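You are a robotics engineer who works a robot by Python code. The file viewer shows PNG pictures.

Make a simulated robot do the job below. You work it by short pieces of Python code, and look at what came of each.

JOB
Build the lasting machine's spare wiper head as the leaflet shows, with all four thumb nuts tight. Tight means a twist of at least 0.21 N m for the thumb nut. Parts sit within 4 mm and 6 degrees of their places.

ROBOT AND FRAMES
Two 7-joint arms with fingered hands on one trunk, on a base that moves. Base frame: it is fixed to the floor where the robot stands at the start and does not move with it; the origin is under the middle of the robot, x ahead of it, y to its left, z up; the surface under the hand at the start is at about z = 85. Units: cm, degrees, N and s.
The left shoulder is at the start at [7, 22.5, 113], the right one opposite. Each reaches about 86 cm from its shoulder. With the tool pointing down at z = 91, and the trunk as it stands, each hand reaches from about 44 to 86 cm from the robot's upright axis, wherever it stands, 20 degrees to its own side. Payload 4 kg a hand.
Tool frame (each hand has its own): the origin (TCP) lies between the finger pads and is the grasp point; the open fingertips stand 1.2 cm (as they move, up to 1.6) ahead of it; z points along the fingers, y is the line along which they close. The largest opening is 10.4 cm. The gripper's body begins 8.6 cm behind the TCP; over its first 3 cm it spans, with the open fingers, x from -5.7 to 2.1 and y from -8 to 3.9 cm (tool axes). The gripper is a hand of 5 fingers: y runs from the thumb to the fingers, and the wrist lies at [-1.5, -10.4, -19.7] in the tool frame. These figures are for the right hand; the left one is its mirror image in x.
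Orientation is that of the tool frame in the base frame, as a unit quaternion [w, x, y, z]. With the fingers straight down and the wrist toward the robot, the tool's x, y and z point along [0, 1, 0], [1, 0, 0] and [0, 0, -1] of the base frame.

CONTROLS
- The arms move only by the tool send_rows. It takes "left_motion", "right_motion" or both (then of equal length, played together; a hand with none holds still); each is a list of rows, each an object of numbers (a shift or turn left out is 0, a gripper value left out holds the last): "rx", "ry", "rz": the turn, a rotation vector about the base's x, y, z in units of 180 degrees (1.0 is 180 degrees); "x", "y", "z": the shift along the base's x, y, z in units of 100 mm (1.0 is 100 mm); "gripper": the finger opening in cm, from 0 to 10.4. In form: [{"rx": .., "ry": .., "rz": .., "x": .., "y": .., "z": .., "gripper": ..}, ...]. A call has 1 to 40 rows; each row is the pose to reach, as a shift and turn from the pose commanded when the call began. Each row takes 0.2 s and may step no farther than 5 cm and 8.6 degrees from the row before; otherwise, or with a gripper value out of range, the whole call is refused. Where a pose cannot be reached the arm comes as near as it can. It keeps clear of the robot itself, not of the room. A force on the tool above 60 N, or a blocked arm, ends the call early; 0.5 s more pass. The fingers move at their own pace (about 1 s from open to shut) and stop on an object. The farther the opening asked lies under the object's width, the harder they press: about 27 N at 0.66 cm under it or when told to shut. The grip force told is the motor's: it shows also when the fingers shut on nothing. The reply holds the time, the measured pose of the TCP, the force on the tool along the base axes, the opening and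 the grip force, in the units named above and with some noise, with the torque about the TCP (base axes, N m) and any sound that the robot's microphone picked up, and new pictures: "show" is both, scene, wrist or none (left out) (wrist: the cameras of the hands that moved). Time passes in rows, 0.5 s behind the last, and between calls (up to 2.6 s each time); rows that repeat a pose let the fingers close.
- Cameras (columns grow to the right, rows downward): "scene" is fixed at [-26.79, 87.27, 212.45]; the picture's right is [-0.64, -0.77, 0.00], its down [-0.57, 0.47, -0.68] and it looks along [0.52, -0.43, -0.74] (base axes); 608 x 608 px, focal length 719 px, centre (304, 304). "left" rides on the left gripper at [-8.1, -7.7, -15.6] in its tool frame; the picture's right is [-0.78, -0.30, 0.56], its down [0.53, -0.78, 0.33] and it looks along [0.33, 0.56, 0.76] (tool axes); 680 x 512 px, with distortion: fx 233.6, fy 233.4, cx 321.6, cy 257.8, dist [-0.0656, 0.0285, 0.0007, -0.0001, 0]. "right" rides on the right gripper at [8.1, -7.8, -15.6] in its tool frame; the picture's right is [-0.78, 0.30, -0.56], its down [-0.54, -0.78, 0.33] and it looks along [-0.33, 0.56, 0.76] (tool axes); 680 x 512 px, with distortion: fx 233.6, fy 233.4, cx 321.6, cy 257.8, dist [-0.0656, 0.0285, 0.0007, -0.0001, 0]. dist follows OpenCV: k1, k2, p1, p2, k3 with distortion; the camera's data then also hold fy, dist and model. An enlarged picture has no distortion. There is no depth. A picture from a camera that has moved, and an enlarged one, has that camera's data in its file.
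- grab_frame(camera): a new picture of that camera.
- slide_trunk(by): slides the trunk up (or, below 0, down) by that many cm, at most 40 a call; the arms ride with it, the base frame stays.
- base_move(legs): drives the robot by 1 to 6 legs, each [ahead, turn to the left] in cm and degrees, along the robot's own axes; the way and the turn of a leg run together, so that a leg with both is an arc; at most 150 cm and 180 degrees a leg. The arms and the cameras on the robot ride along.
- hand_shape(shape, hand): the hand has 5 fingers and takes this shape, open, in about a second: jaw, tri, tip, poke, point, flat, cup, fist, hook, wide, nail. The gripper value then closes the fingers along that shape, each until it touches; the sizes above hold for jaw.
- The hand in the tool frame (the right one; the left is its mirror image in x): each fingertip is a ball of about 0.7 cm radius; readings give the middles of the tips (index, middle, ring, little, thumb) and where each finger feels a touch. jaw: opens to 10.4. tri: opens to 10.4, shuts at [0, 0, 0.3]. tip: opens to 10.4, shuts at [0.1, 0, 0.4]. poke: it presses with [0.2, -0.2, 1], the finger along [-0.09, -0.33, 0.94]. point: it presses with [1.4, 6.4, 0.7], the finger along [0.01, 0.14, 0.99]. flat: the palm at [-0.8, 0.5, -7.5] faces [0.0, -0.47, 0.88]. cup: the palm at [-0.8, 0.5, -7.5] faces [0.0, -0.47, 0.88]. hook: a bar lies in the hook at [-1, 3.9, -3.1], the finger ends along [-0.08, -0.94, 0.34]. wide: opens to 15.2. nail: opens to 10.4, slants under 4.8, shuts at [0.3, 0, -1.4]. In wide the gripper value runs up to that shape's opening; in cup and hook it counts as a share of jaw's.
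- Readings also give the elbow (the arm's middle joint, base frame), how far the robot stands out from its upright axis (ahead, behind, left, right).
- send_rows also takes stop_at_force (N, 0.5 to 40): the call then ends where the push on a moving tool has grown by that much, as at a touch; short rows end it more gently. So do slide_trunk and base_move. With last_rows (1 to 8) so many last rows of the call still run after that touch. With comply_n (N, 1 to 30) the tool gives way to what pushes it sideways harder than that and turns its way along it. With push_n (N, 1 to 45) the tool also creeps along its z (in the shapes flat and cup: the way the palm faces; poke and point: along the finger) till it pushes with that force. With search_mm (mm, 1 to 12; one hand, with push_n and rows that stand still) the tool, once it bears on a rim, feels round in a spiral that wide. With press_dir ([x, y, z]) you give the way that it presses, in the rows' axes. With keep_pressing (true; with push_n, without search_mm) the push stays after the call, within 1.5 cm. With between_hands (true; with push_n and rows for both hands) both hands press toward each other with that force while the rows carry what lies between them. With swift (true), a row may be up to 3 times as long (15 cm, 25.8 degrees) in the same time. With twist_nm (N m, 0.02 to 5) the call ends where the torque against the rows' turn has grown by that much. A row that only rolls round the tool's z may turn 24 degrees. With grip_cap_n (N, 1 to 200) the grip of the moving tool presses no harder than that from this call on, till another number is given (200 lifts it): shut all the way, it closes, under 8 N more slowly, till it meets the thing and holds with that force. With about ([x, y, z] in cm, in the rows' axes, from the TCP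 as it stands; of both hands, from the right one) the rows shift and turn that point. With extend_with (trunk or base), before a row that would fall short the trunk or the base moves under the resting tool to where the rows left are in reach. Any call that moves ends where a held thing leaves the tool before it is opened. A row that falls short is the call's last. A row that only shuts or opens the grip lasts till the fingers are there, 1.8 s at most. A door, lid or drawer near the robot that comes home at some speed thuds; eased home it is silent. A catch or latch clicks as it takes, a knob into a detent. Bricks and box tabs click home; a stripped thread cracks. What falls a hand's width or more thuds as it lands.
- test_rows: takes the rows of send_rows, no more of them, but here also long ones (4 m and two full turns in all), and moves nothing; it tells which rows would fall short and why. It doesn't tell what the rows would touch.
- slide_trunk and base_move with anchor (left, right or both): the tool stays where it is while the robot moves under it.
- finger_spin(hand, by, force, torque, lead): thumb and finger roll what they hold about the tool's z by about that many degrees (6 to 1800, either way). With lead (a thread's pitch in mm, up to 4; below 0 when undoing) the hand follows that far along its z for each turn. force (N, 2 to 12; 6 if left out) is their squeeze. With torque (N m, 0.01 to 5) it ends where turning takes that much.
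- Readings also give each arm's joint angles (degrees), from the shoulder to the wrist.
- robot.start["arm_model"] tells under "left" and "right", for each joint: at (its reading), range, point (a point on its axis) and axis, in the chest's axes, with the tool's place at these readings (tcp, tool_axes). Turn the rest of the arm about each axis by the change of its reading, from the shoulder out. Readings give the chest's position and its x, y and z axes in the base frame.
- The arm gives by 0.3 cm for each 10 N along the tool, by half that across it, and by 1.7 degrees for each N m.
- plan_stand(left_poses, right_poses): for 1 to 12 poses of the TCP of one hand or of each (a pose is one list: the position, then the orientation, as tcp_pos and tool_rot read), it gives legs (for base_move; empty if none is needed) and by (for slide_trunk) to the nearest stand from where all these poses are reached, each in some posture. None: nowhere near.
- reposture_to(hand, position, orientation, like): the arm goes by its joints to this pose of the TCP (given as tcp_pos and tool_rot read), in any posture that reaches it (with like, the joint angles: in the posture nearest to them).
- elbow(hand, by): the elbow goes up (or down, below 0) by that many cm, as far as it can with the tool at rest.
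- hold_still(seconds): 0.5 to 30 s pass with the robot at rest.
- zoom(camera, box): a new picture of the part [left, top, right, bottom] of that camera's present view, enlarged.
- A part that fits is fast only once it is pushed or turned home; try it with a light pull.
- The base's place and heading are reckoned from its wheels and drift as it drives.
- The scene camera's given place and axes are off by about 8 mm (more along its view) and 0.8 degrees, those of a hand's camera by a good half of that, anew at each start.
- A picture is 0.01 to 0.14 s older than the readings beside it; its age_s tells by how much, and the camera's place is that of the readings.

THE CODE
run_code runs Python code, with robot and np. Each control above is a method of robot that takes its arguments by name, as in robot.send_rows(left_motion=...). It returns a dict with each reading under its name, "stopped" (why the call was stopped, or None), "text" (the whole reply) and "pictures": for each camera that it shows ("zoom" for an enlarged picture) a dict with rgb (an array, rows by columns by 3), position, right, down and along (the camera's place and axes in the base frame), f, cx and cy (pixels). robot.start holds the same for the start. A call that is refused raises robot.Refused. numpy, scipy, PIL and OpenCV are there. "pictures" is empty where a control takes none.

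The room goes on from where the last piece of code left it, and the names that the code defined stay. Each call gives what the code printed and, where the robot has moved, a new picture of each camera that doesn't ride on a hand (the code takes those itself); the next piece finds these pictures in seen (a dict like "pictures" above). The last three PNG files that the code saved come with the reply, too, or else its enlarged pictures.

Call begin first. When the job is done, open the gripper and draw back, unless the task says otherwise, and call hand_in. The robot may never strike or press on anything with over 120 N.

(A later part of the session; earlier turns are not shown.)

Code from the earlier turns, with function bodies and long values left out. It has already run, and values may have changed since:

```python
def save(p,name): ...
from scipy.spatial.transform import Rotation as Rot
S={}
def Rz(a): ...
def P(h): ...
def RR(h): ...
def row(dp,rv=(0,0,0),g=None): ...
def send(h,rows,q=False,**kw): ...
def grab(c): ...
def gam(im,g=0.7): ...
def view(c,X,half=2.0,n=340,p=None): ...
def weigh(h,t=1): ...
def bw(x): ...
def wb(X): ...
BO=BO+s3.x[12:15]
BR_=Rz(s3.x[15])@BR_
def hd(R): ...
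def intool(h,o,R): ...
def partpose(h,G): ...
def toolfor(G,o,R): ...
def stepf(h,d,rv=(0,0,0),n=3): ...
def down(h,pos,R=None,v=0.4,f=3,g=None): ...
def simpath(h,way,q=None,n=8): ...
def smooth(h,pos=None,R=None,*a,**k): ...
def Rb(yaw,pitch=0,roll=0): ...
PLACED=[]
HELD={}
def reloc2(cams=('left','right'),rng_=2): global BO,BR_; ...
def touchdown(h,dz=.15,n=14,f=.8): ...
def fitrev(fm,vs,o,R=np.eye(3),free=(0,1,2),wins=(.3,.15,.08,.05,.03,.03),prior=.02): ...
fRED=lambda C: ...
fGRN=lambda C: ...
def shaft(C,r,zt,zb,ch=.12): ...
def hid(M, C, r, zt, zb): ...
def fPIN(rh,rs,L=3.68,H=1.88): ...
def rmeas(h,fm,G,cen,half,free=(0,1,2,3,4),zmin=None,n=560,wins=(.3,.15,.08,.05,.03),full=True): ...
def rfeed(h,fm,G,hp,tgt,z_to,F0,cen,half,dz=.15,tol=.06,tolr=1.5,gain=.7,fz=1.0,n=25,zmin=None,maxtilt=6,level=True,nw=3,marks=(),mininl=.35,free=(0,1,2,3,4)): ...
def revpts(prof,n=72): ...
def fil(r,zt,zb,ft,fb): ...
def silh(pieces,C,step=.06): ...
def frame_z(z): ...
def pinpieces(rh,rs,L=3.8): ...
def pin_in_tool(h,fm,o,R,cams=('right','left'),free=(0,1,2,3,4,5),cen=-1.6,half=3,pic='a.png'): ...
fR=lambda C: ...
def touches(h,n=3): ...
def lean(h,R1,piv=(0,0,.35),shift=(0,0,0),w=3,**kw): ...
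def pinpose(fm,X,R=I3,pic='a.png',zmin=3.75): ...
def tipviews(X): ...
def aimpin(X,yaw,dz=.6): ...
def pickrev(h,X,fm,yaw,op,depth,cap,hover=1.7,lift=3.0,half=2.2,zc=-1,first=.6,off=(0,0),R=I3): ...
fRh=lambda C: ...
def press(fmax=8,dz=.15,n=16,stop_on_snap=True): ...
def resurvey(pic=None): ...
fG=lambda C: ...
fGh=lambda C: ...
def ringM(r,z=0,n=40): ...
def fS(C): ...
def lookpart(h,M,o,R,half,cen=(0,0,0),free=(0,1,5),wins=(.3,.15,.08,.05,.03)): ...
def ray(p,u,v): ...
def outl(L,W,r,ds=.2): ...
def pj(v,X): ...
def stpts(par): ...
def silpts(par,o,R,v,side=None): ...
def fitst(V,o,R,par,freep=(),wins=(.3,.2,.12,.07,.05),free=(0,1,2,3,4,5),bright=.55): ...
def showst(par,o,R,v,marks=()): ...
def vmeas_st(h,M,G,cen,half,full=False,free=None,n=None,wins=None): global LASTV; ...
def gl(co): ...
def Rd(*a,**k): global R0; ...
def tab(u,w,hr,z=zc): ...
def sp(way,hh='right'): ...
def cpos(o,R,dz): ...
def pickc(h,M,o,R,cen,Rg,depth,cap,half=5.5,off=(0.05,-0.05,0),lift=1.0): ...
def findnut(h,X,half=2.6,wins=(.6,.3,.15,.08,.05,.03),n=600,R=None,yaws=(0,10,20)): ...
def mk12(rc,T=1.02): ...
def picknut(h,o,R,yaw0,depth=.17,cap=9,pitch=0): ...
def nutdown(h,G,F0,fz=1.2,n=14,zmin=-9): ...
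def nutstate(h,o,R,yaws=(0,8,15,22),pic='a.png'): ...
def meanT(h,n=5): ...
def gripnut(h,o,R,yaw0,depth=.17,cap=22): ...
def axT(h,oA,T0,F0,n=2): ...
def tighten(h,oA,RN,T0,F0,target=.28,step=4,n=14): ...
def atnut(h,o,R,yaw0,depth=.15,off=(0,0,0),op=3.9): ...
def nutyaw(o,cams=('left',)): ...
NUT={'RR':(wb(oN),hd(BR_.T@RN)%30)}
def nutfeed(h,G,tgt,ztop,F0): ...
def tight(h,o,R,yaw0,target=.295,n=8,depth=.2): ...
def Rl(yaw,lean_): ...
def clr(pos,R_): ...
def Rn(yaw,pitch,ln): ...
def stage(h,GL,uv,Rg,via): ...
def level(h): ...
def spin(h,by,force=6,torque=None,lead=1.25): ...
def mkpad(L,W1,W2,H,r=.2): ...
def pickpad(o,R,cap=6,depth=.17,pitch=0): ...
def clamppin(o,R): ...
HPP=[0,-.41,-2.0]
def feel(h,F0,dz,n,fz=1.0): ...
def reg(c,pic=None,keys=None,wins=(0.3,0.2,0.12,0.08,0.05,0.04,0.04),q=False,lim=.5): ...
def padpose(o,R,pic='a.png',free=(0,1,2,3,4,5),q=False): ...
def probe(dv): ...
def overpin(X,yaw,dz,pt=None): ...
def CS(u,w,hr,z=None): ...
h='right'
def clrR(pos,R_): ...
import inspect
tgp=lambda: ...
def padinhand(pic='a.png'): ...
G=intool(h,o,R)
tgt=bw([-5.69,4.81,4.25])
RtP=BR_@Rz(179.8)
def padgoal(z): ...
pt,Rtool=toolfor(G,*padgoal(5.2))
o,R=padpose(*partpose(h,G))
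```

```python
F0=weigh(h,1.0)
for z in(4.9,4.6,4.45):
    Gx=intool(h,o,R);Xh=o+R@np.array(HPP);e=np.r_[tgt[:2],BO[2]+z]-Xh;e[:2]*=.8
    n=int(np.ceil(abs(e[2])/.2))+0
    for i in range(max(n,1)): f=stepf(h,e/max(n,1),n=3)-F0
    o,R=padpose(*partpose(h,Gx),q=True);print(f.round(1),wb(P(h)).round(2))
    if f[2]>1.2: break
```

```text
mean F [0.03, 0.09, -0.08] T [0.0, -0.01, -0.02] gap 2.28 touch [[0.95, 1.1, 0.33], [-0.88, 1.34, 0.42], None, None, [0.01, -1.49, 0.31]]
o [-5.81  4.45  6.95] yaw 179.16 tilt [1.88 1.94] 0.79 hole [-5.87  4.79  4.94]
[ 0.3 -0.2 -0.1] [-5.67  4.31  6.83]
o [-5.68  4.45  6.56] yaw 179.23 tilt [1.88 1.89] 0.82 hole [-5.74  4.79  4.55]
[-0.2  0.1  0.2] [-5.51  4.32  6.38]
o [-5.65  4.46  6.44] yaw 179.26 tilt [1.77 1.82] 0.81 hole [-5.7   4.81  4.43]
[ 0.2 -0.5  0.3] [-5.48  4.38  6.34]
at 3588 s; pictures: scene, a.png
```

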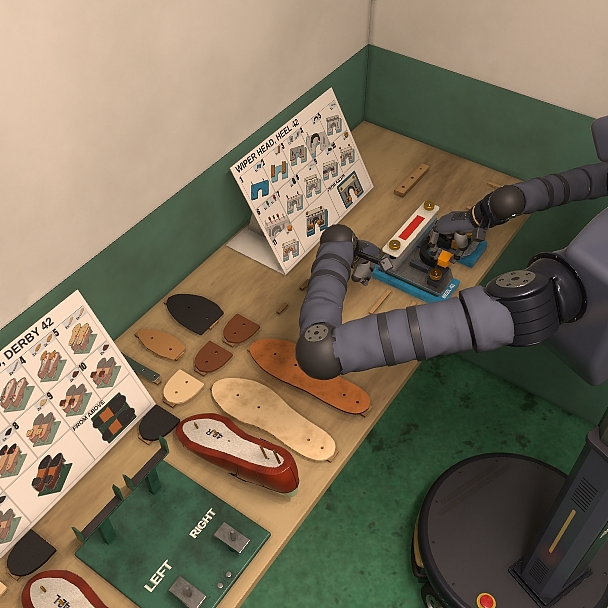

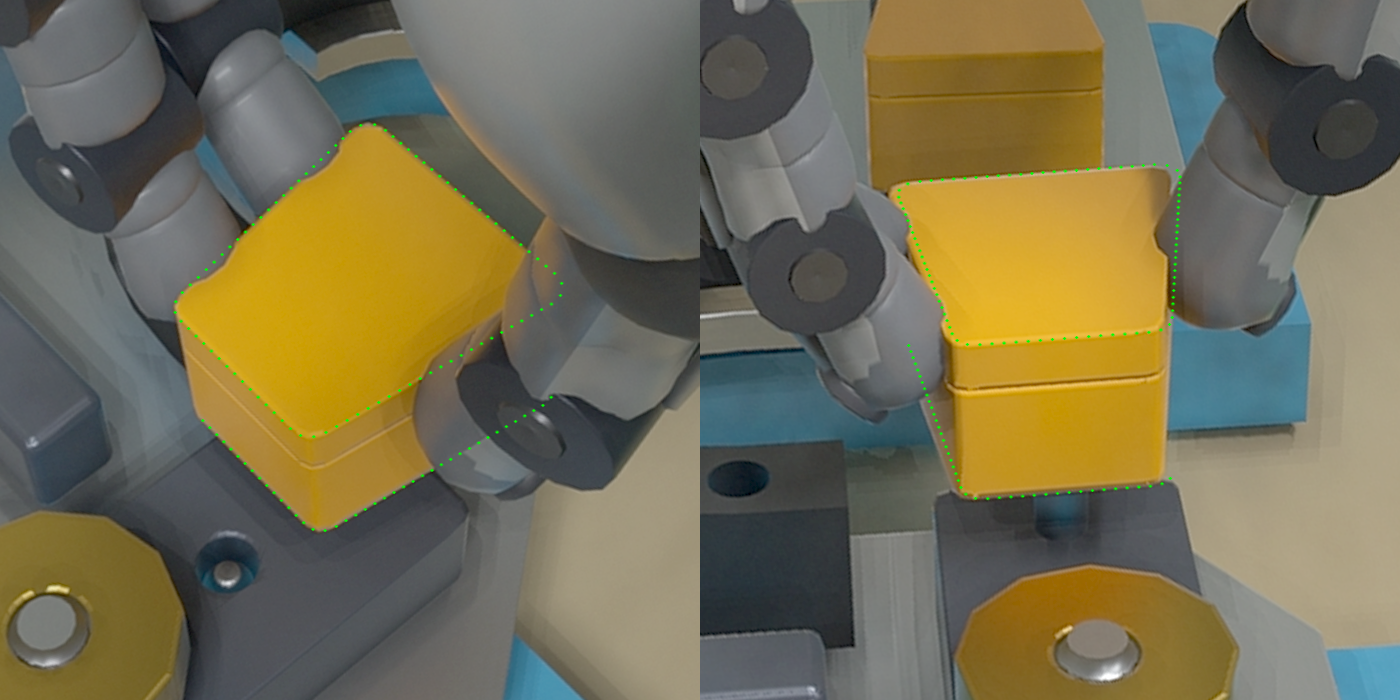

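```python
Gx=intool(h,o,R);Xh=o+R@np.array(HPP)
rv=np.degrees(Rot.from_matrix(RtP@R.T).as_rotvec())*.7;print(rv)
dR=Rot.from_rotvec(np.radians(rv)).as_matrix();d=(Xh+dR@(P(h)-Xh))-P(h)
send(h,[row(d,rv)]*3,q=True)
o,R=padpose(*partpose(h,Gx),q=True,pic=None)
Gx=intool(h,o,R);Xh=o+R@np.array(HPP);e=(tgt-Xh)*[1,1,0];print('err',(BR_.T@e).round(2))
if np.linalg.norm(e)>.05: stepf(h,e*.7,n=3)
S.pop('heard',None)
f=feel(h,F0,.12,6,1.2)
o,R=padpose(*partpose(h,Gx),q=True)
```

```text
[ 1.56293468 -0.84086917  0.35952085]
o [-5.68  4.44  6.46] yaw -179.97 tilt [0.65 0.53] 0.81 hole [-5.71  4.83  4.45]
err [ 0.02 -0.02  0.  ]
(-5.47 4.35 z6.02|-0.1 -0.2 -0.3) (-5.46 4.36 z5.95|0.0 -0.3 0.3) (-5.46 4.27 z6.03|-0.3 -0.0 -0.1) (-5.54 4.43 z5.94|-0.3 -0.2 0.3) (-5.53 4.42 z5.76|-0.8 -0.1 0.9) (-5.54 4.41 z5.71|-0.8 -0.6 1.8) 
o [-5.74  4.41  5.95] yaw 179.50 tilt [ 0.95 -0.28] 0.78 hole [-5.77  4.83  3.95]
at 3594 s; pictures: scene, a.png
```

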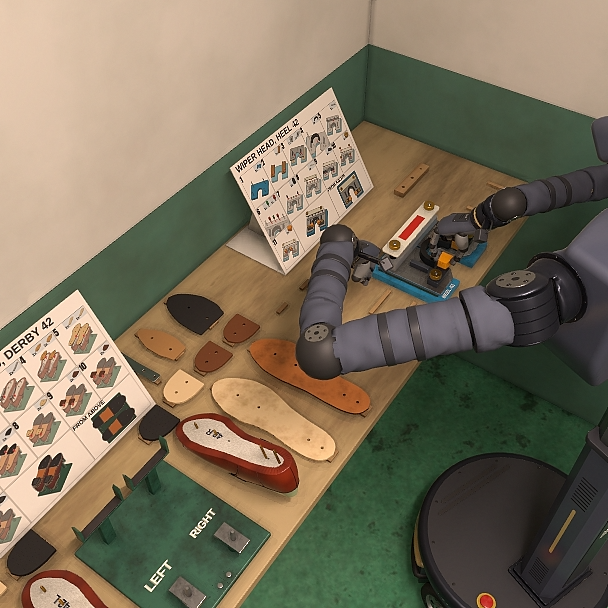

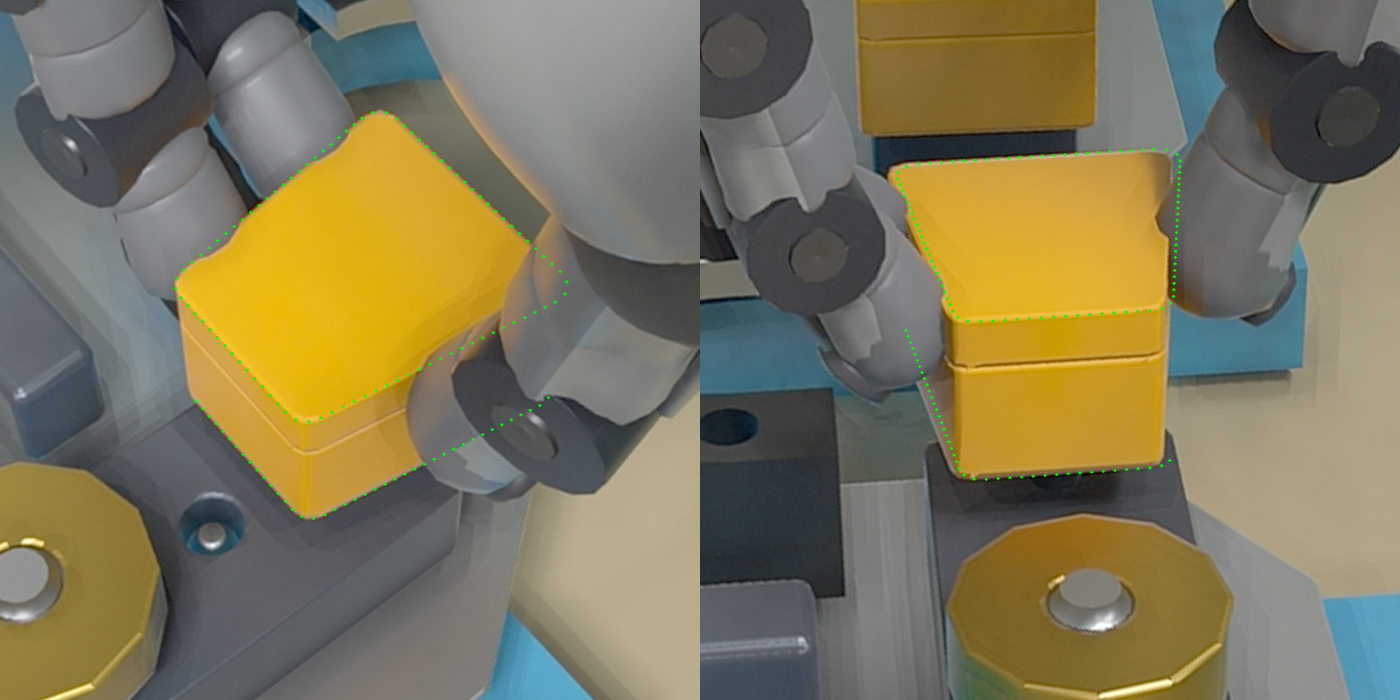

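```python
Gx=intool(h,o,R)
f=stepf(h,BR_@[-.06,-.03,0],n=4)-F0;print((BR_.T@f).round(1),wb(P(h)).round(2))
f=feel(h,F0,.1,5,2.0)
o,R=padpose(*partpose(h,Gx),q=True)
```

```text
[ 0.5 -0.3  0.1] [-5.6   4.48  5.57]
(-5.64 4.28 z5.42|-0.1 -0.3 -0.1) (-5.57 4.26 z5.35|0.0 -0.4 -0.3) (-5.58 4.30 z5.37|-0.3 0.1 0.1) (-5.51 4.19 z5.26|-0.1 -0.3 -0.5) (-5.52 4.31 z5.02|0.2 0.1 -0.0) 
o [-5.75  4.32  5.24] yaw -179.46 tilt [-0.29  1.41] 0.73 hole [-5.74  4.68  3.23]
at 3600 s; pictures: scene, a.png
```

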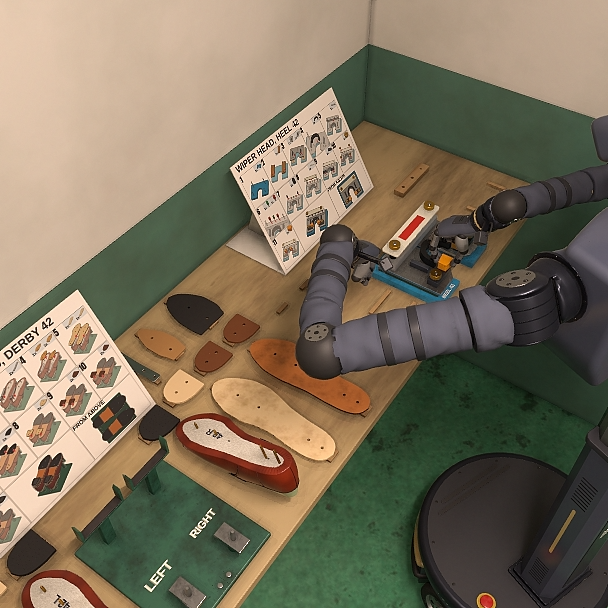

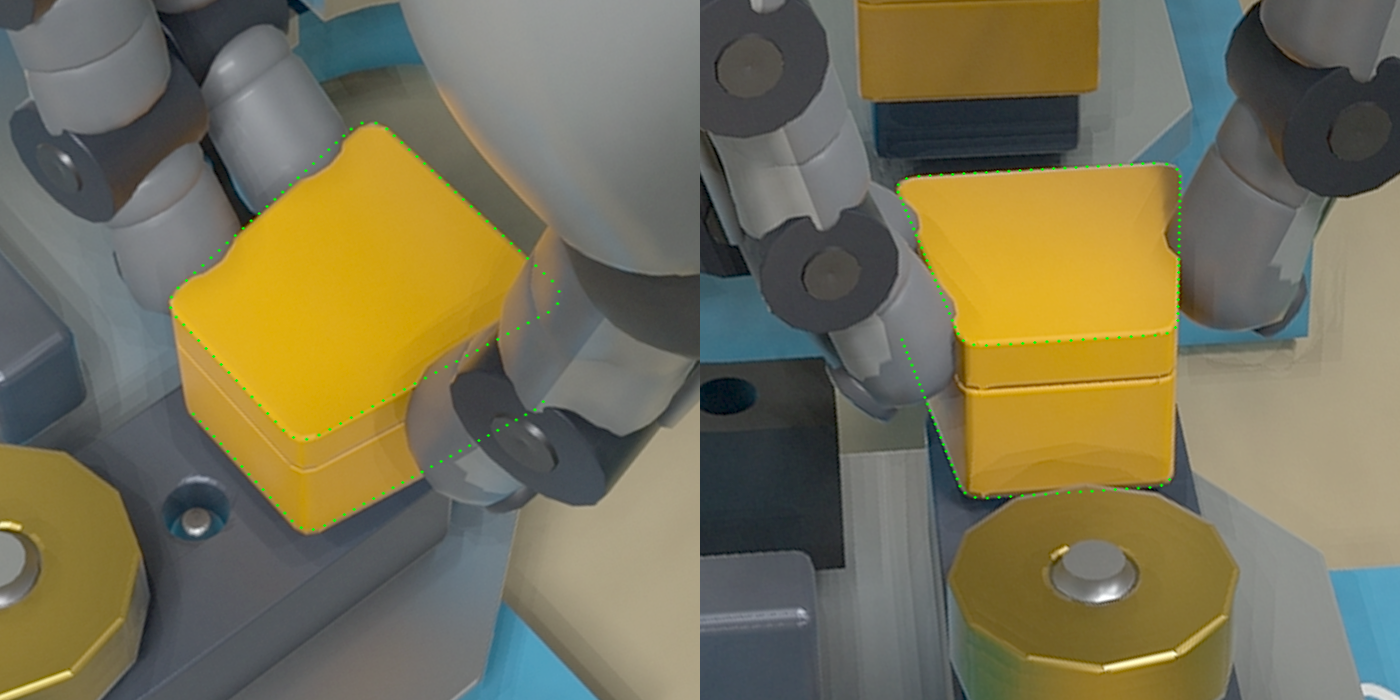

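```python
Gx=intool(h,o,R)
f=feel(h,F0,.09,6,1.5)
o,R=padpose(*partpose(h,Gx),q=True);touches(h,2)
```

```text
(-5.64 4.35 z5.04|-0.3 -0.3 -0.3) (-5.68 4.31 z5.00|0.2 -0.2 -0.4) (-5.64 4.31 z4.92|-0.5 -0.5 0.3) (-5.63 4.32 z4.88|-0.2 0.0 2.0) 
o [-5.77  4.27  4.97] yaw -179.31 tilt [-0.39  1.04] 0.72 hole [-5.76  4.64  2.96]
gap 2.3 gf 6.3 [0] touch [0.84 1.08 0.41] normal [-0.15 -0.98 -0.08] [1] touch [-0.9   1.21  0.27] normal [-0.06 -0.95 -0.29] [4] touch [-0.14 -1.64  0.26] normal [-0.21  0.98  0.02]
at 3604 s; pictures: scene, a.png
```

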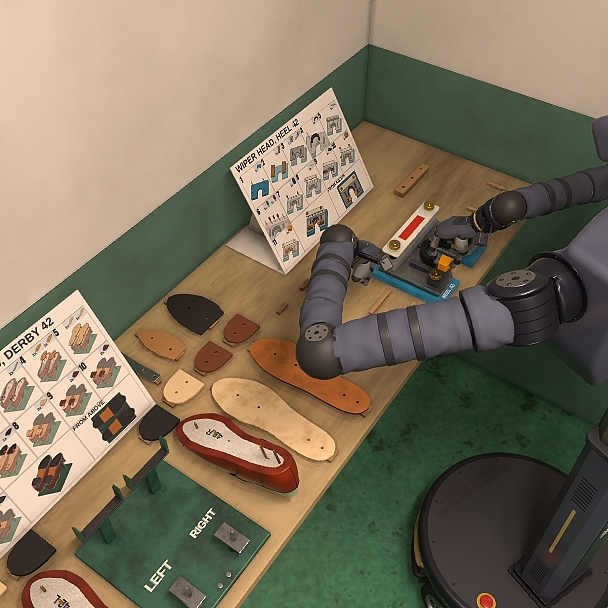

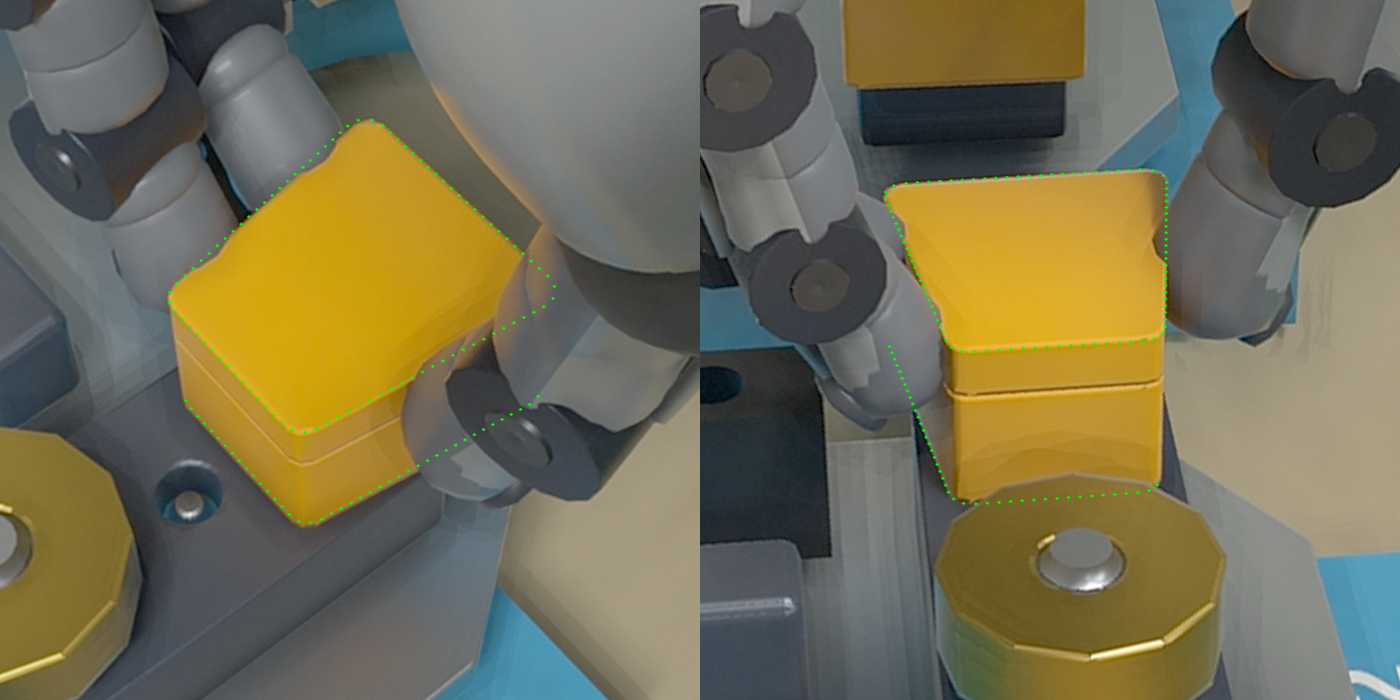

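```python
Gx=intool(h,o,R)
f=stepf(h,BR_@[.03,.1,.03],n=4)-F0;print((BR_.T@f).round(1),wb(P(h)).round(2))
o,R=padpose(*partpose(h,Gx),q=True,pic=None)
send(h,[row([0,0,0],g=g_) for g_ in(2.6,3.0,3.4,3.8,3.8)],q=False);HELD.clear();print(S.get('right_touch'))
down(h,P(h)+[0,0,4],None,v=.5)
robot.hold_still(seconds=.5)
oPL,RPL=padpose(o,R)
```

```text
[-0.4 -0.7  1. ] [-5.61  4.44  4.82]
o [-5.74  4.35  4.96] yaw -178.94 tilt [-0.41  1.11] 0.7 hole [-5.73  4.72  2.96]
R t3607 p [ 46.17 -17.23  91.95] yaw 19.2 z [ 0.01   0.042 -0.999] F [0.8, 0.4, 0.1] T [0.04, 0.03, 0.04] gap 3.86 gf 0.0 stop: None
None
R t3609 p [ 46.14 -17.25  95.97] yaw 19.2 z [ 0.01   0.042 -0.999] F [0.8, -0.4, 0.8] T [0.01, -0.02, 0.0] gap 3.86 gf 0.1 stop: None
reg right n 554  o [ 0.05  0.   -0.09] yaw -0.07 tilt [0. 0.] 0.68
reg left n 1803  o [ 0.   -0.1  -0.16] yaw 0.10 tilt [0. 0.] 0.61
o [-5.76  4.38  4.95] yaw -179.54 tilt [ 1.28 -0.03] 0.83 hole [-5.81  4.79  2.95]
at 3610 s; pictures: scene, a.png
```

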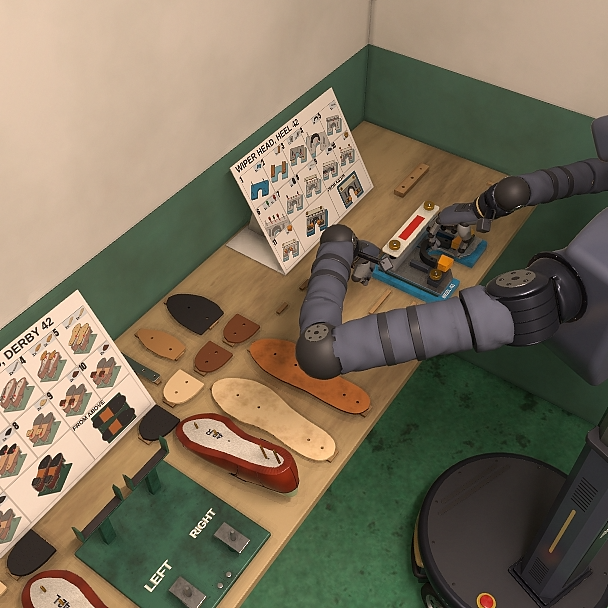

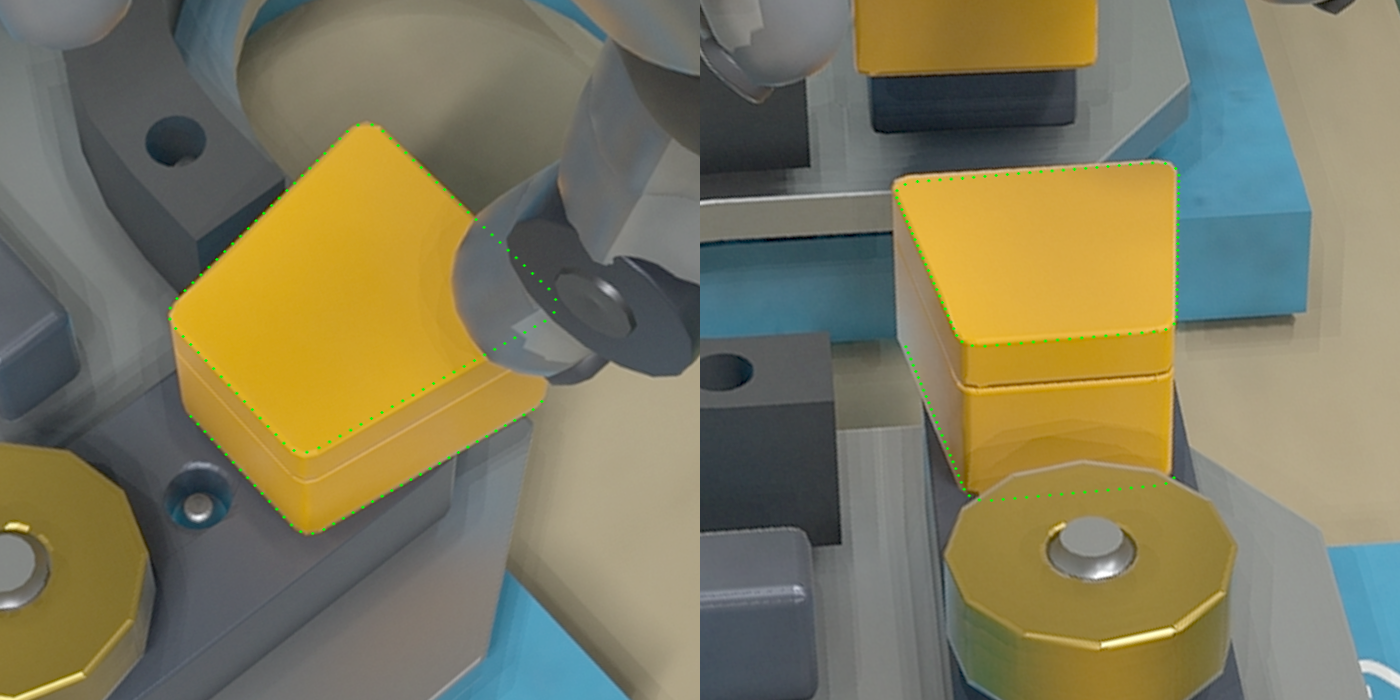

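```python
smooth(h,bw([-6,2,14]),Rb(3.6))
print(simpath(h,[(bw([-6,-17,14]),Rb(0))]))
smooth(h,bw([-6,-17,14]),Rb(0))
Xp=oPL+RPL@[0,-.55,0];Xp[2]=BO[2]+4.97;print(wb(Xp))
smooth('left',bw([5.5,24,14]),Rb(-85))
pos,Rg=overpin(Xp,-70,7);print(wb(pos),simpath('left',[(pos,Rg),(pos-[0,0,7],Rg)]))
smooth('left',pos,Rg)
p=grab('left');save(gam(p['rgb']),'a.png');p=grab('right');save(gam(p['rgb']),'b.png')
```

```text
R t3611 p [ 46.53 -19.94 101.14] yaw 19.1 z [ 0.002 -0.004 -1.   ] F [0.2, 0.8, 0.1] T [-0.02, -0.02, 0.01] gap 3.86 gf 0.1 stop: None
[(np.float64(12.0), np.float64(0.0), 20, 115, array([ 64.,  60., -67., 115.,  59., -64.,  34.]))]
R t3616 p [ 51.66 -37.8  101.27] yaw 15.8 z [ 0.    -0.003 -1.   ] F [-0.8, 0.0, 0.1] T [0.0, 0.01, 0.0] gap 3.86 gf 0.0 stop: None
[-5.76292535  4.92597207  4.97      ]
L t3618 p [ 51.66   4.57 101.27] yaw -69.7 z [-0.     0.002 -1.   ] F [0.6, 0.1, -0.3] T [0.01, 0.0, 0.02] gap 0.0 gf 0.1 stop: None
[-5.58817855  5.17681028 12.87382283] [(np.float64(65.3), np.float64(0.0), 17, 110, array([ 52.,  39., -71., 127.,  31., -54.,  39.])), (np.float64(65.3), np.float64(0.0), 18, 107, array([ 44.,  39., -74., 120.,  22., -46.,  39.]))]
L t3622 p [ 46.02 -16.55  99.9 ] yaw -54.2 z [ 0.182 -0.261 -0.948] F [0.3, 0.5, -1.1] T [0.01, 0.0, 0.02] gap 0.0 gf 0.0 stop: None
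at 3623 s; pictures: scene, a.png, b.png
```

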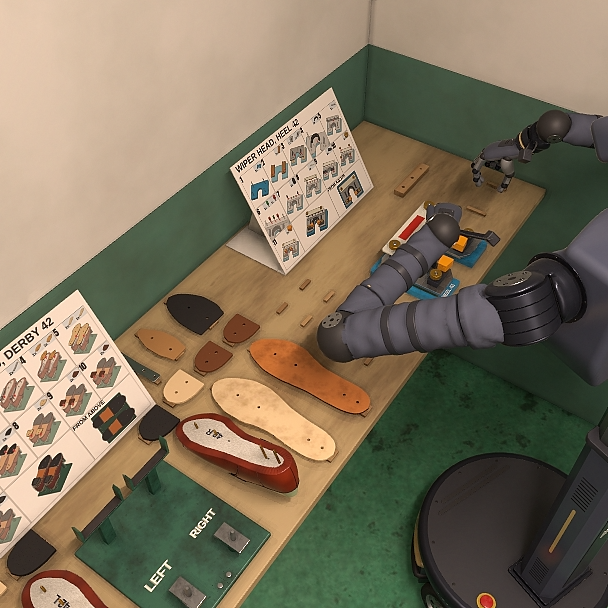

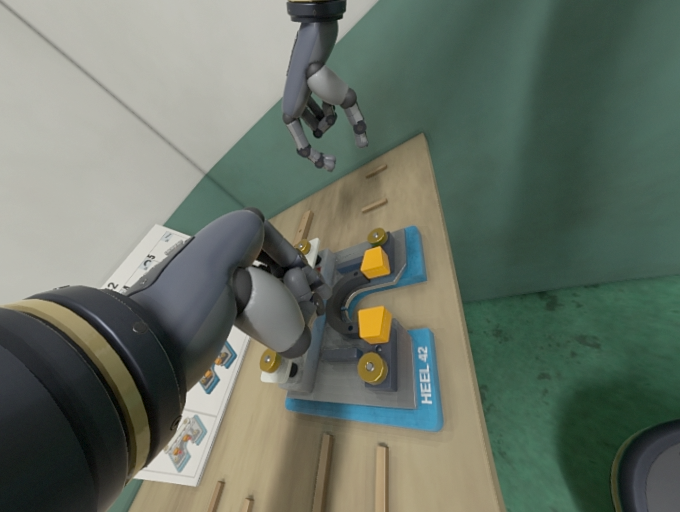

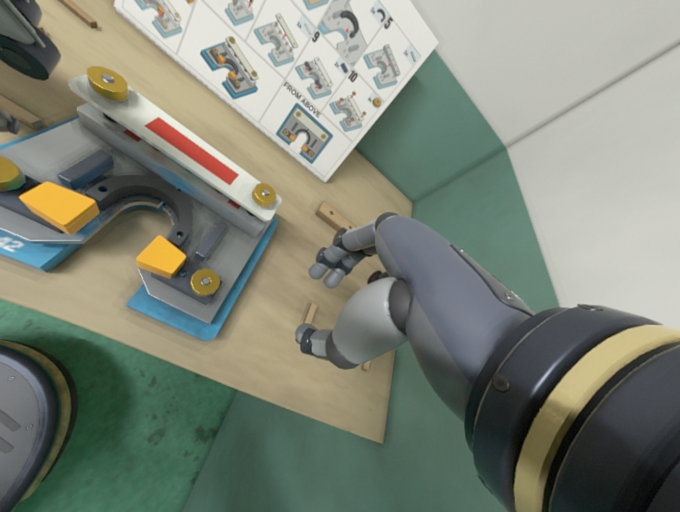

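```python
print(S['left_fingertips'])
for t_ in S['left_fingertips']: print(wb(P('left')+RR('left')@np.array(t_)-[0,0,7]).round(1))
down('left',*overpin(Xp,-70,1.2),v=.6)
aimpin(Xp,-70)
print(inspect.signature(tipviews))
save(np.hstack([gam(view(c_,Xp,5,640)['rgb']) for c_ in('left','right')]),'a.png')
```

```text
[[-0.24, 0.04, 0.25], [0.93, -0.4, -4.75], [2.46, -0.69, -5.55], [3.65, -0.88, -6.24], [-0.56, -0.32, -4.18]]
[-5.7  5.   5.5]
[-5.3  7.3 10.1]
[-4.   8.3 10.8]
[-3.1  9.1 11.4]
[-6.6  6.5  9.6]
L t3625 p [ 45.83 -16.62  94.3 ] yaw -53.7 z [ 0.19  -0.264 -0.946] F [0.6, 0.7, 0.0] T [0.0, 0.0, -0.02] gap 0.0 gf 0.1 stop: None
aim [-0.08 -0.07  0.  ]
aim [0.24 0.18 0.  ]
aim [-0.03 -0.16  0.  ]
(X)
at 3629 s; pictures: scene, a.png
```

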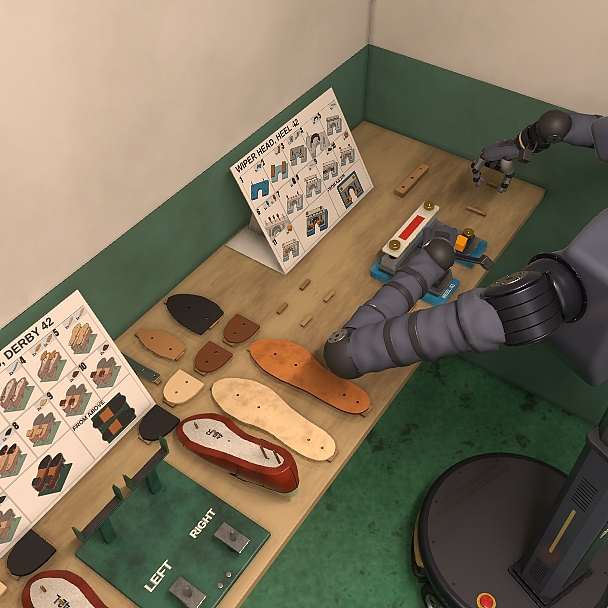

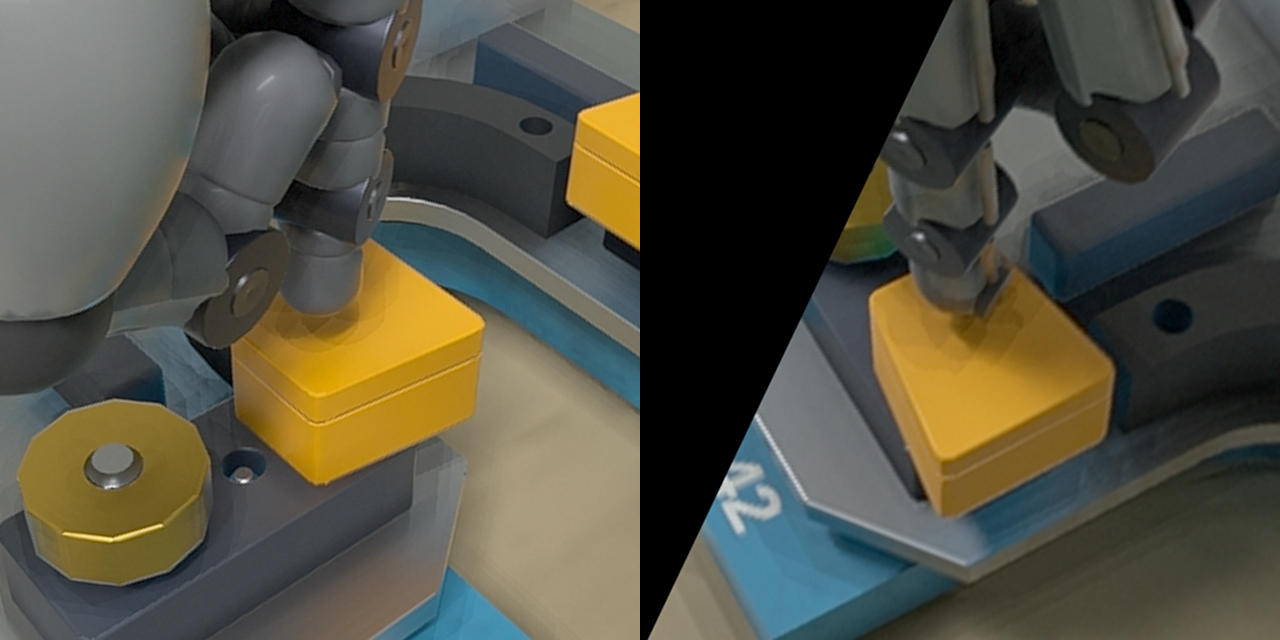

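```python
press(fmax=11)
down('left',P('left')+[0,0,3],None,v=.5,f=15)
smooth('left',bw([-4,14,14]),Rb(-80))
smooth('left',bw([5.5,23,10]),Rb(-88))
smooth(h,bw([-6,-3,13]),Rb(3.6))
robot.hold_still(seconds=.6)
oPL,RPL=padpose(oPL,RPL)
```

```text
(z6.33|-0.6 0.4 0.2) (z6.18|0.0 0.2 0.2) (z5.87|-0.1 0.2 0.4) (z5.75|-0.4 0.1 0.7) (z5.65|-0.0 0.0 2.8)   > heard: snap
(z5.68|-0.6 -0.5 4.8) [-0.22, 0.09, 0.29] (-0.38 0.40 1.10) - - - - snap
L t3636 p [ 45.97 -16.64  95.61] yaw -54.4 z [ 0.187 -0.266 -0.946] F [0.1, 0.6, -0.6] T [0.0, 0.02, 0.03] gap 0.0 gf 0.0 stop: None
L t3638 p [ 45.32  -7.46 101.2 ] yaw -64.5 z [ 0.002  0.    -1.   ] F [-0.6, -0.4, -0.1] T [-0.03, 0.03, 0.0] gap 0.0 gf 0.0 stop: None
L t3641 p [51.58  3.6  97.13] yaw -71.9 z [ 0.002 -0.002 -1.   ] F [-0.2, 0.0, -0.4] T [-0.02, 0.03, -0.03] gap 0.0 gf 0.0 stop: None
R t3644 p [ 47.83 -24.57 100.35] yaw 19.0 z [ 0.001  0.004 -1.   ] F [-0.3, 0.3, 0.7] T [0.01, -0.03, 0.0] gap 3.86 gf 0.1 stop: None
reg right n 941  o [-0.02  0.02 -0.11] yaw -0.00 tilt [0. 0.] 0.54
reg left n 1771  o [-0.03 -0.14 -0.13] yaw -0.13 tilt [0. 0.] 0.65
o [-5.76  4.35  4.97] yaw -179.36 tilt [1.8  0.45] 0.82 hole [-5.82  4.74  2.97]
at 3645 s; pictures: scene, a.png
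```

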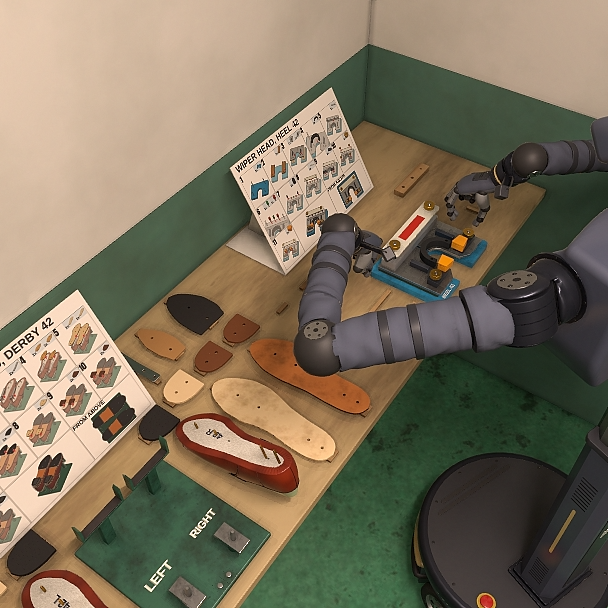

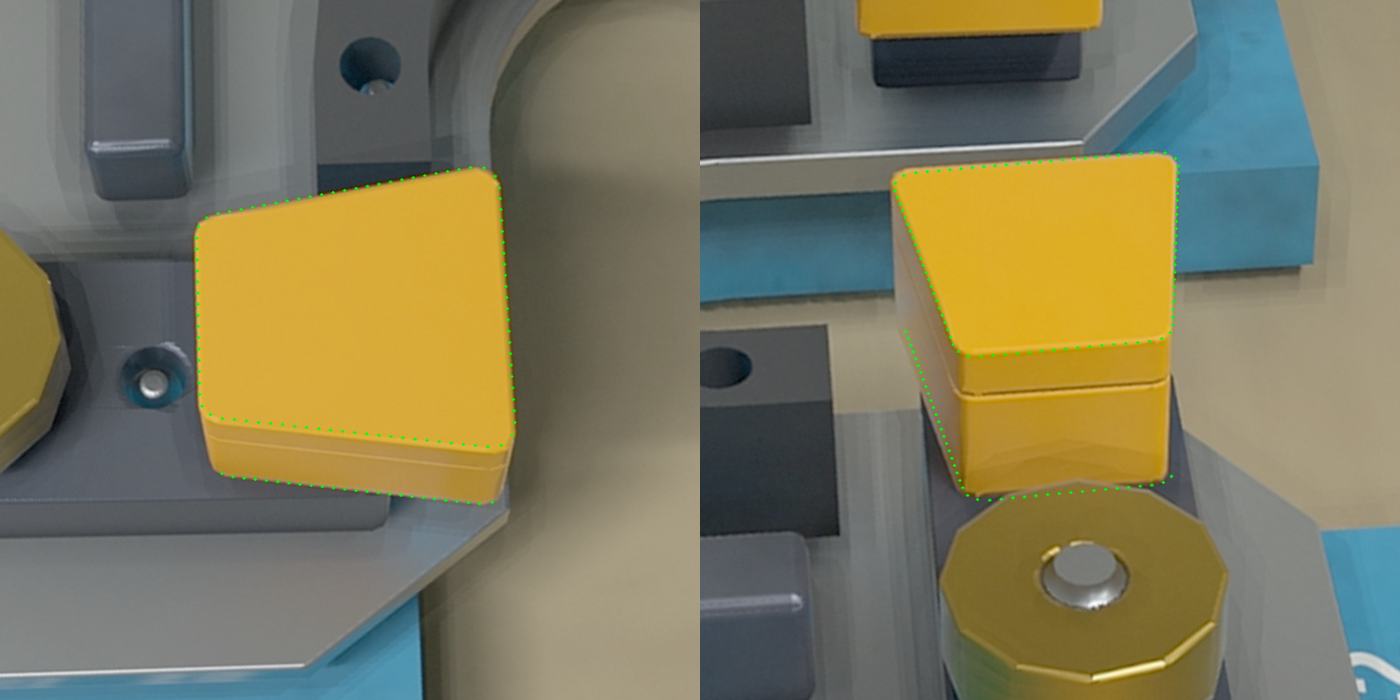

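```python
PLACED_names=[x[0] for x in PLACED];print(PLACED_names)
smooth(h,bw([0,-10,18]),Rb(0))
robot.hold_still(seconds=.6)
reg('right')
save(gam(view('right',bw([0,0,2]),16,1100)['rgb']),'a.png')
save(gam(view('right',bw([33,3,11]),24,1400)['rgb']),'b.png')
```

```text
['WR', 'WL', 'BD', 'BAR', 'ST', 'CL', 'CR', 'NRR', 'NRL', 'NFR', 'NFL', 'PR']
R t3648 p [ 55.28 -29.64 105.01] yaw 15.9 z [-0.002  0.001 -1.   ] F [0.3, -0.3, 0.2] T [-0.01, 0.0, 0.02] gap 3.86 gf 0.1 stop: None
reg right n 1039  o [ 0.03  0.13 -0.26] yaw 0.09 tilt [0. 0.] 0.49
at 3648 s; pictures: scene, a.png, b.png
```

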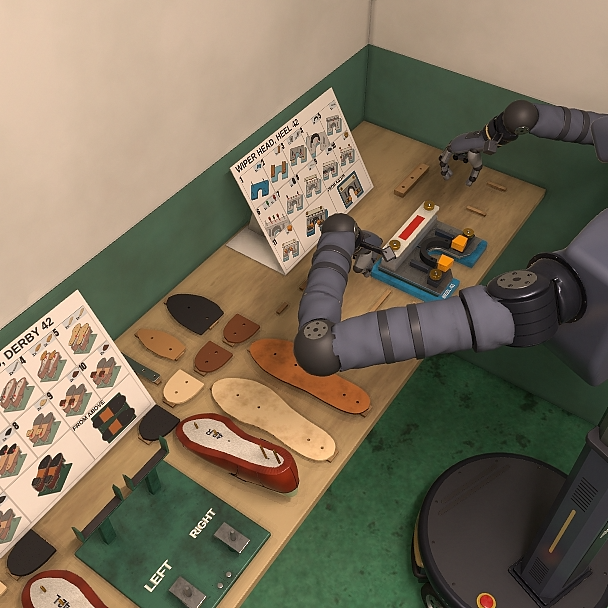

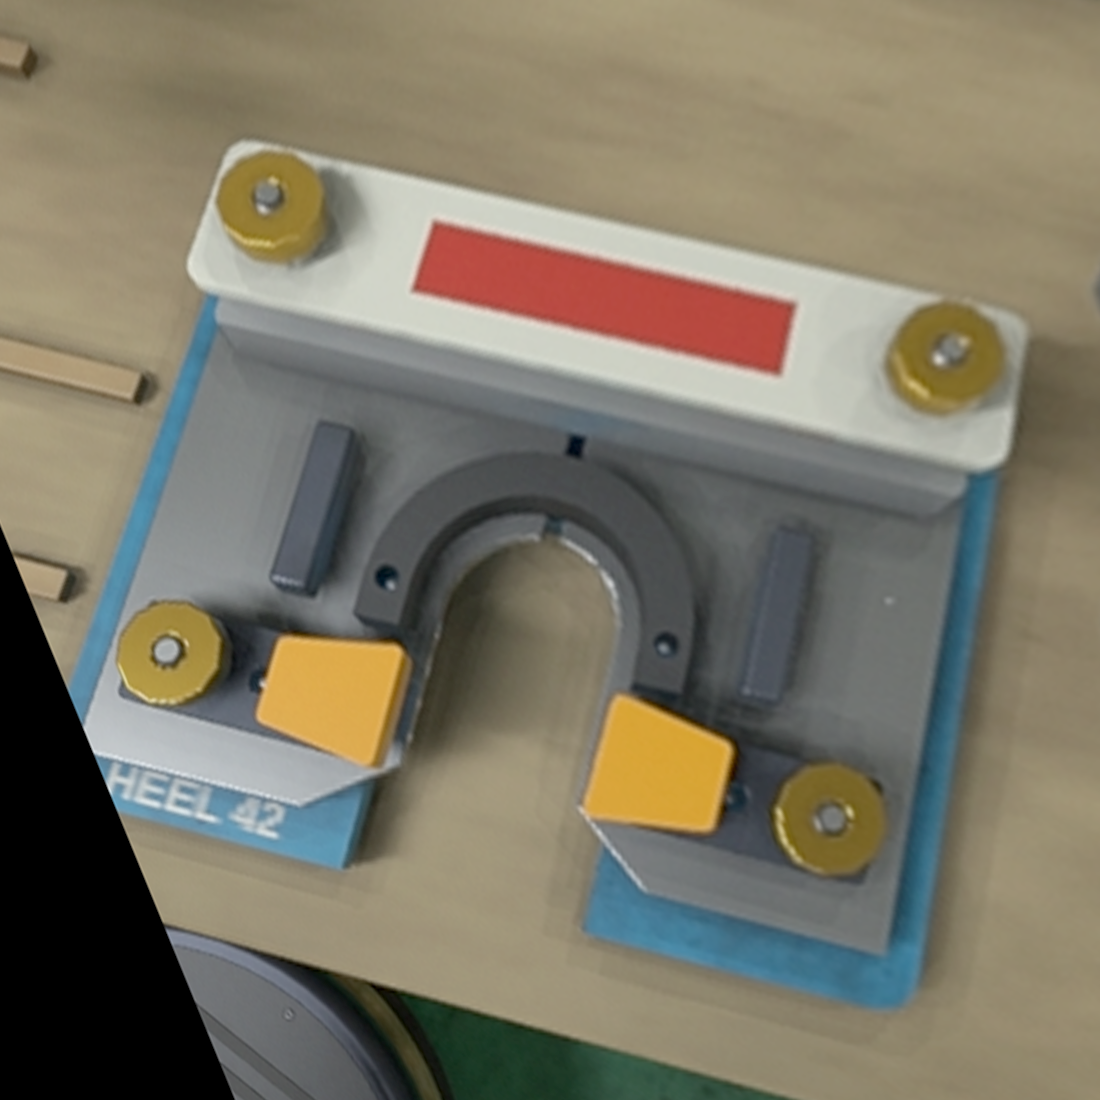

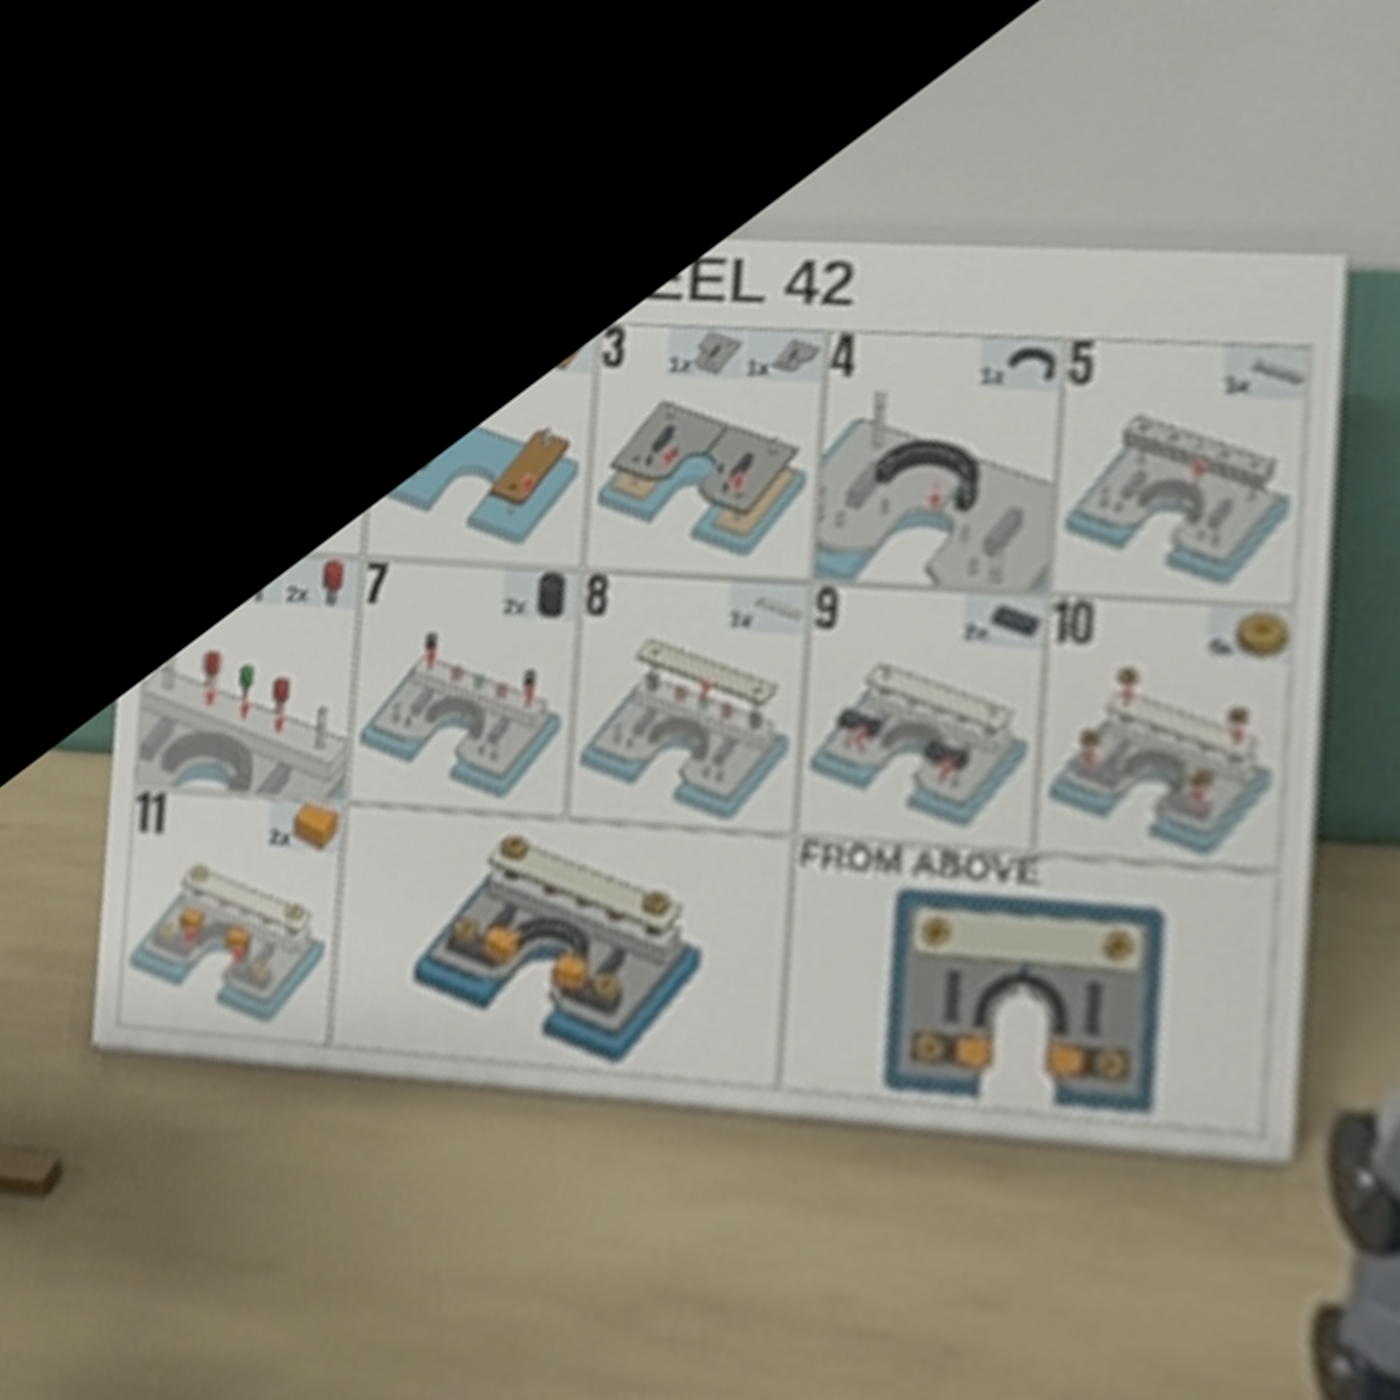

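```python
print(NUT)
smooth(h,bw([4,-4,18]),Rb(15));robot.hold_still(seconds=.6)
def proj(c,X):
    p=grab(c);d=np.array(X)-np.array(p['position']);x,y,z=d@np.array(p['right']),d@np.array(p['down']),d@np.array(p['along']);return p['cx']+p['f']*x/z,p['cy']+p['f']*y/z
p=grab('right');save(gam(p['rgb']),'a.png');print(proj('right',bw([33,3,11])))
```

```text
(h, o, R, yaws=(0, 8, 15, 22), pic='a.png')
{'RR': (array([ 5.73976924, -8.83468635,  7.89503269]), np.float64(28.17702733493266)), 'RL': (array([5.81955542, 8.80936573, 7.97409894]), np.float64(5.40913674405994), 0.31), 'FR': (array([-5.72992184, -8.83971379,  4.4195272 ]), np.float64(11.573047320212254), np.float64(0.29791417865567604)), 'FL': (array([-5.73782518,  8.80609046,  4.45754548]), np.float64(11.648038793520797), np.float64(0.2861933409859104))}
R t3650 p [ 57.9  -22.71 105.27] yaw 30.8 z [ 0.002 -0.004 -1.   ] F [-0.1, 0.2, -0.3] T [-0.02, 0.04, 0.0] gap 3.86 gf 0.0 stop: None
(np.float64(349.5046523430521), np.float64(163.48345826859736))
at 3651 s; pictures: scene, a.png
```

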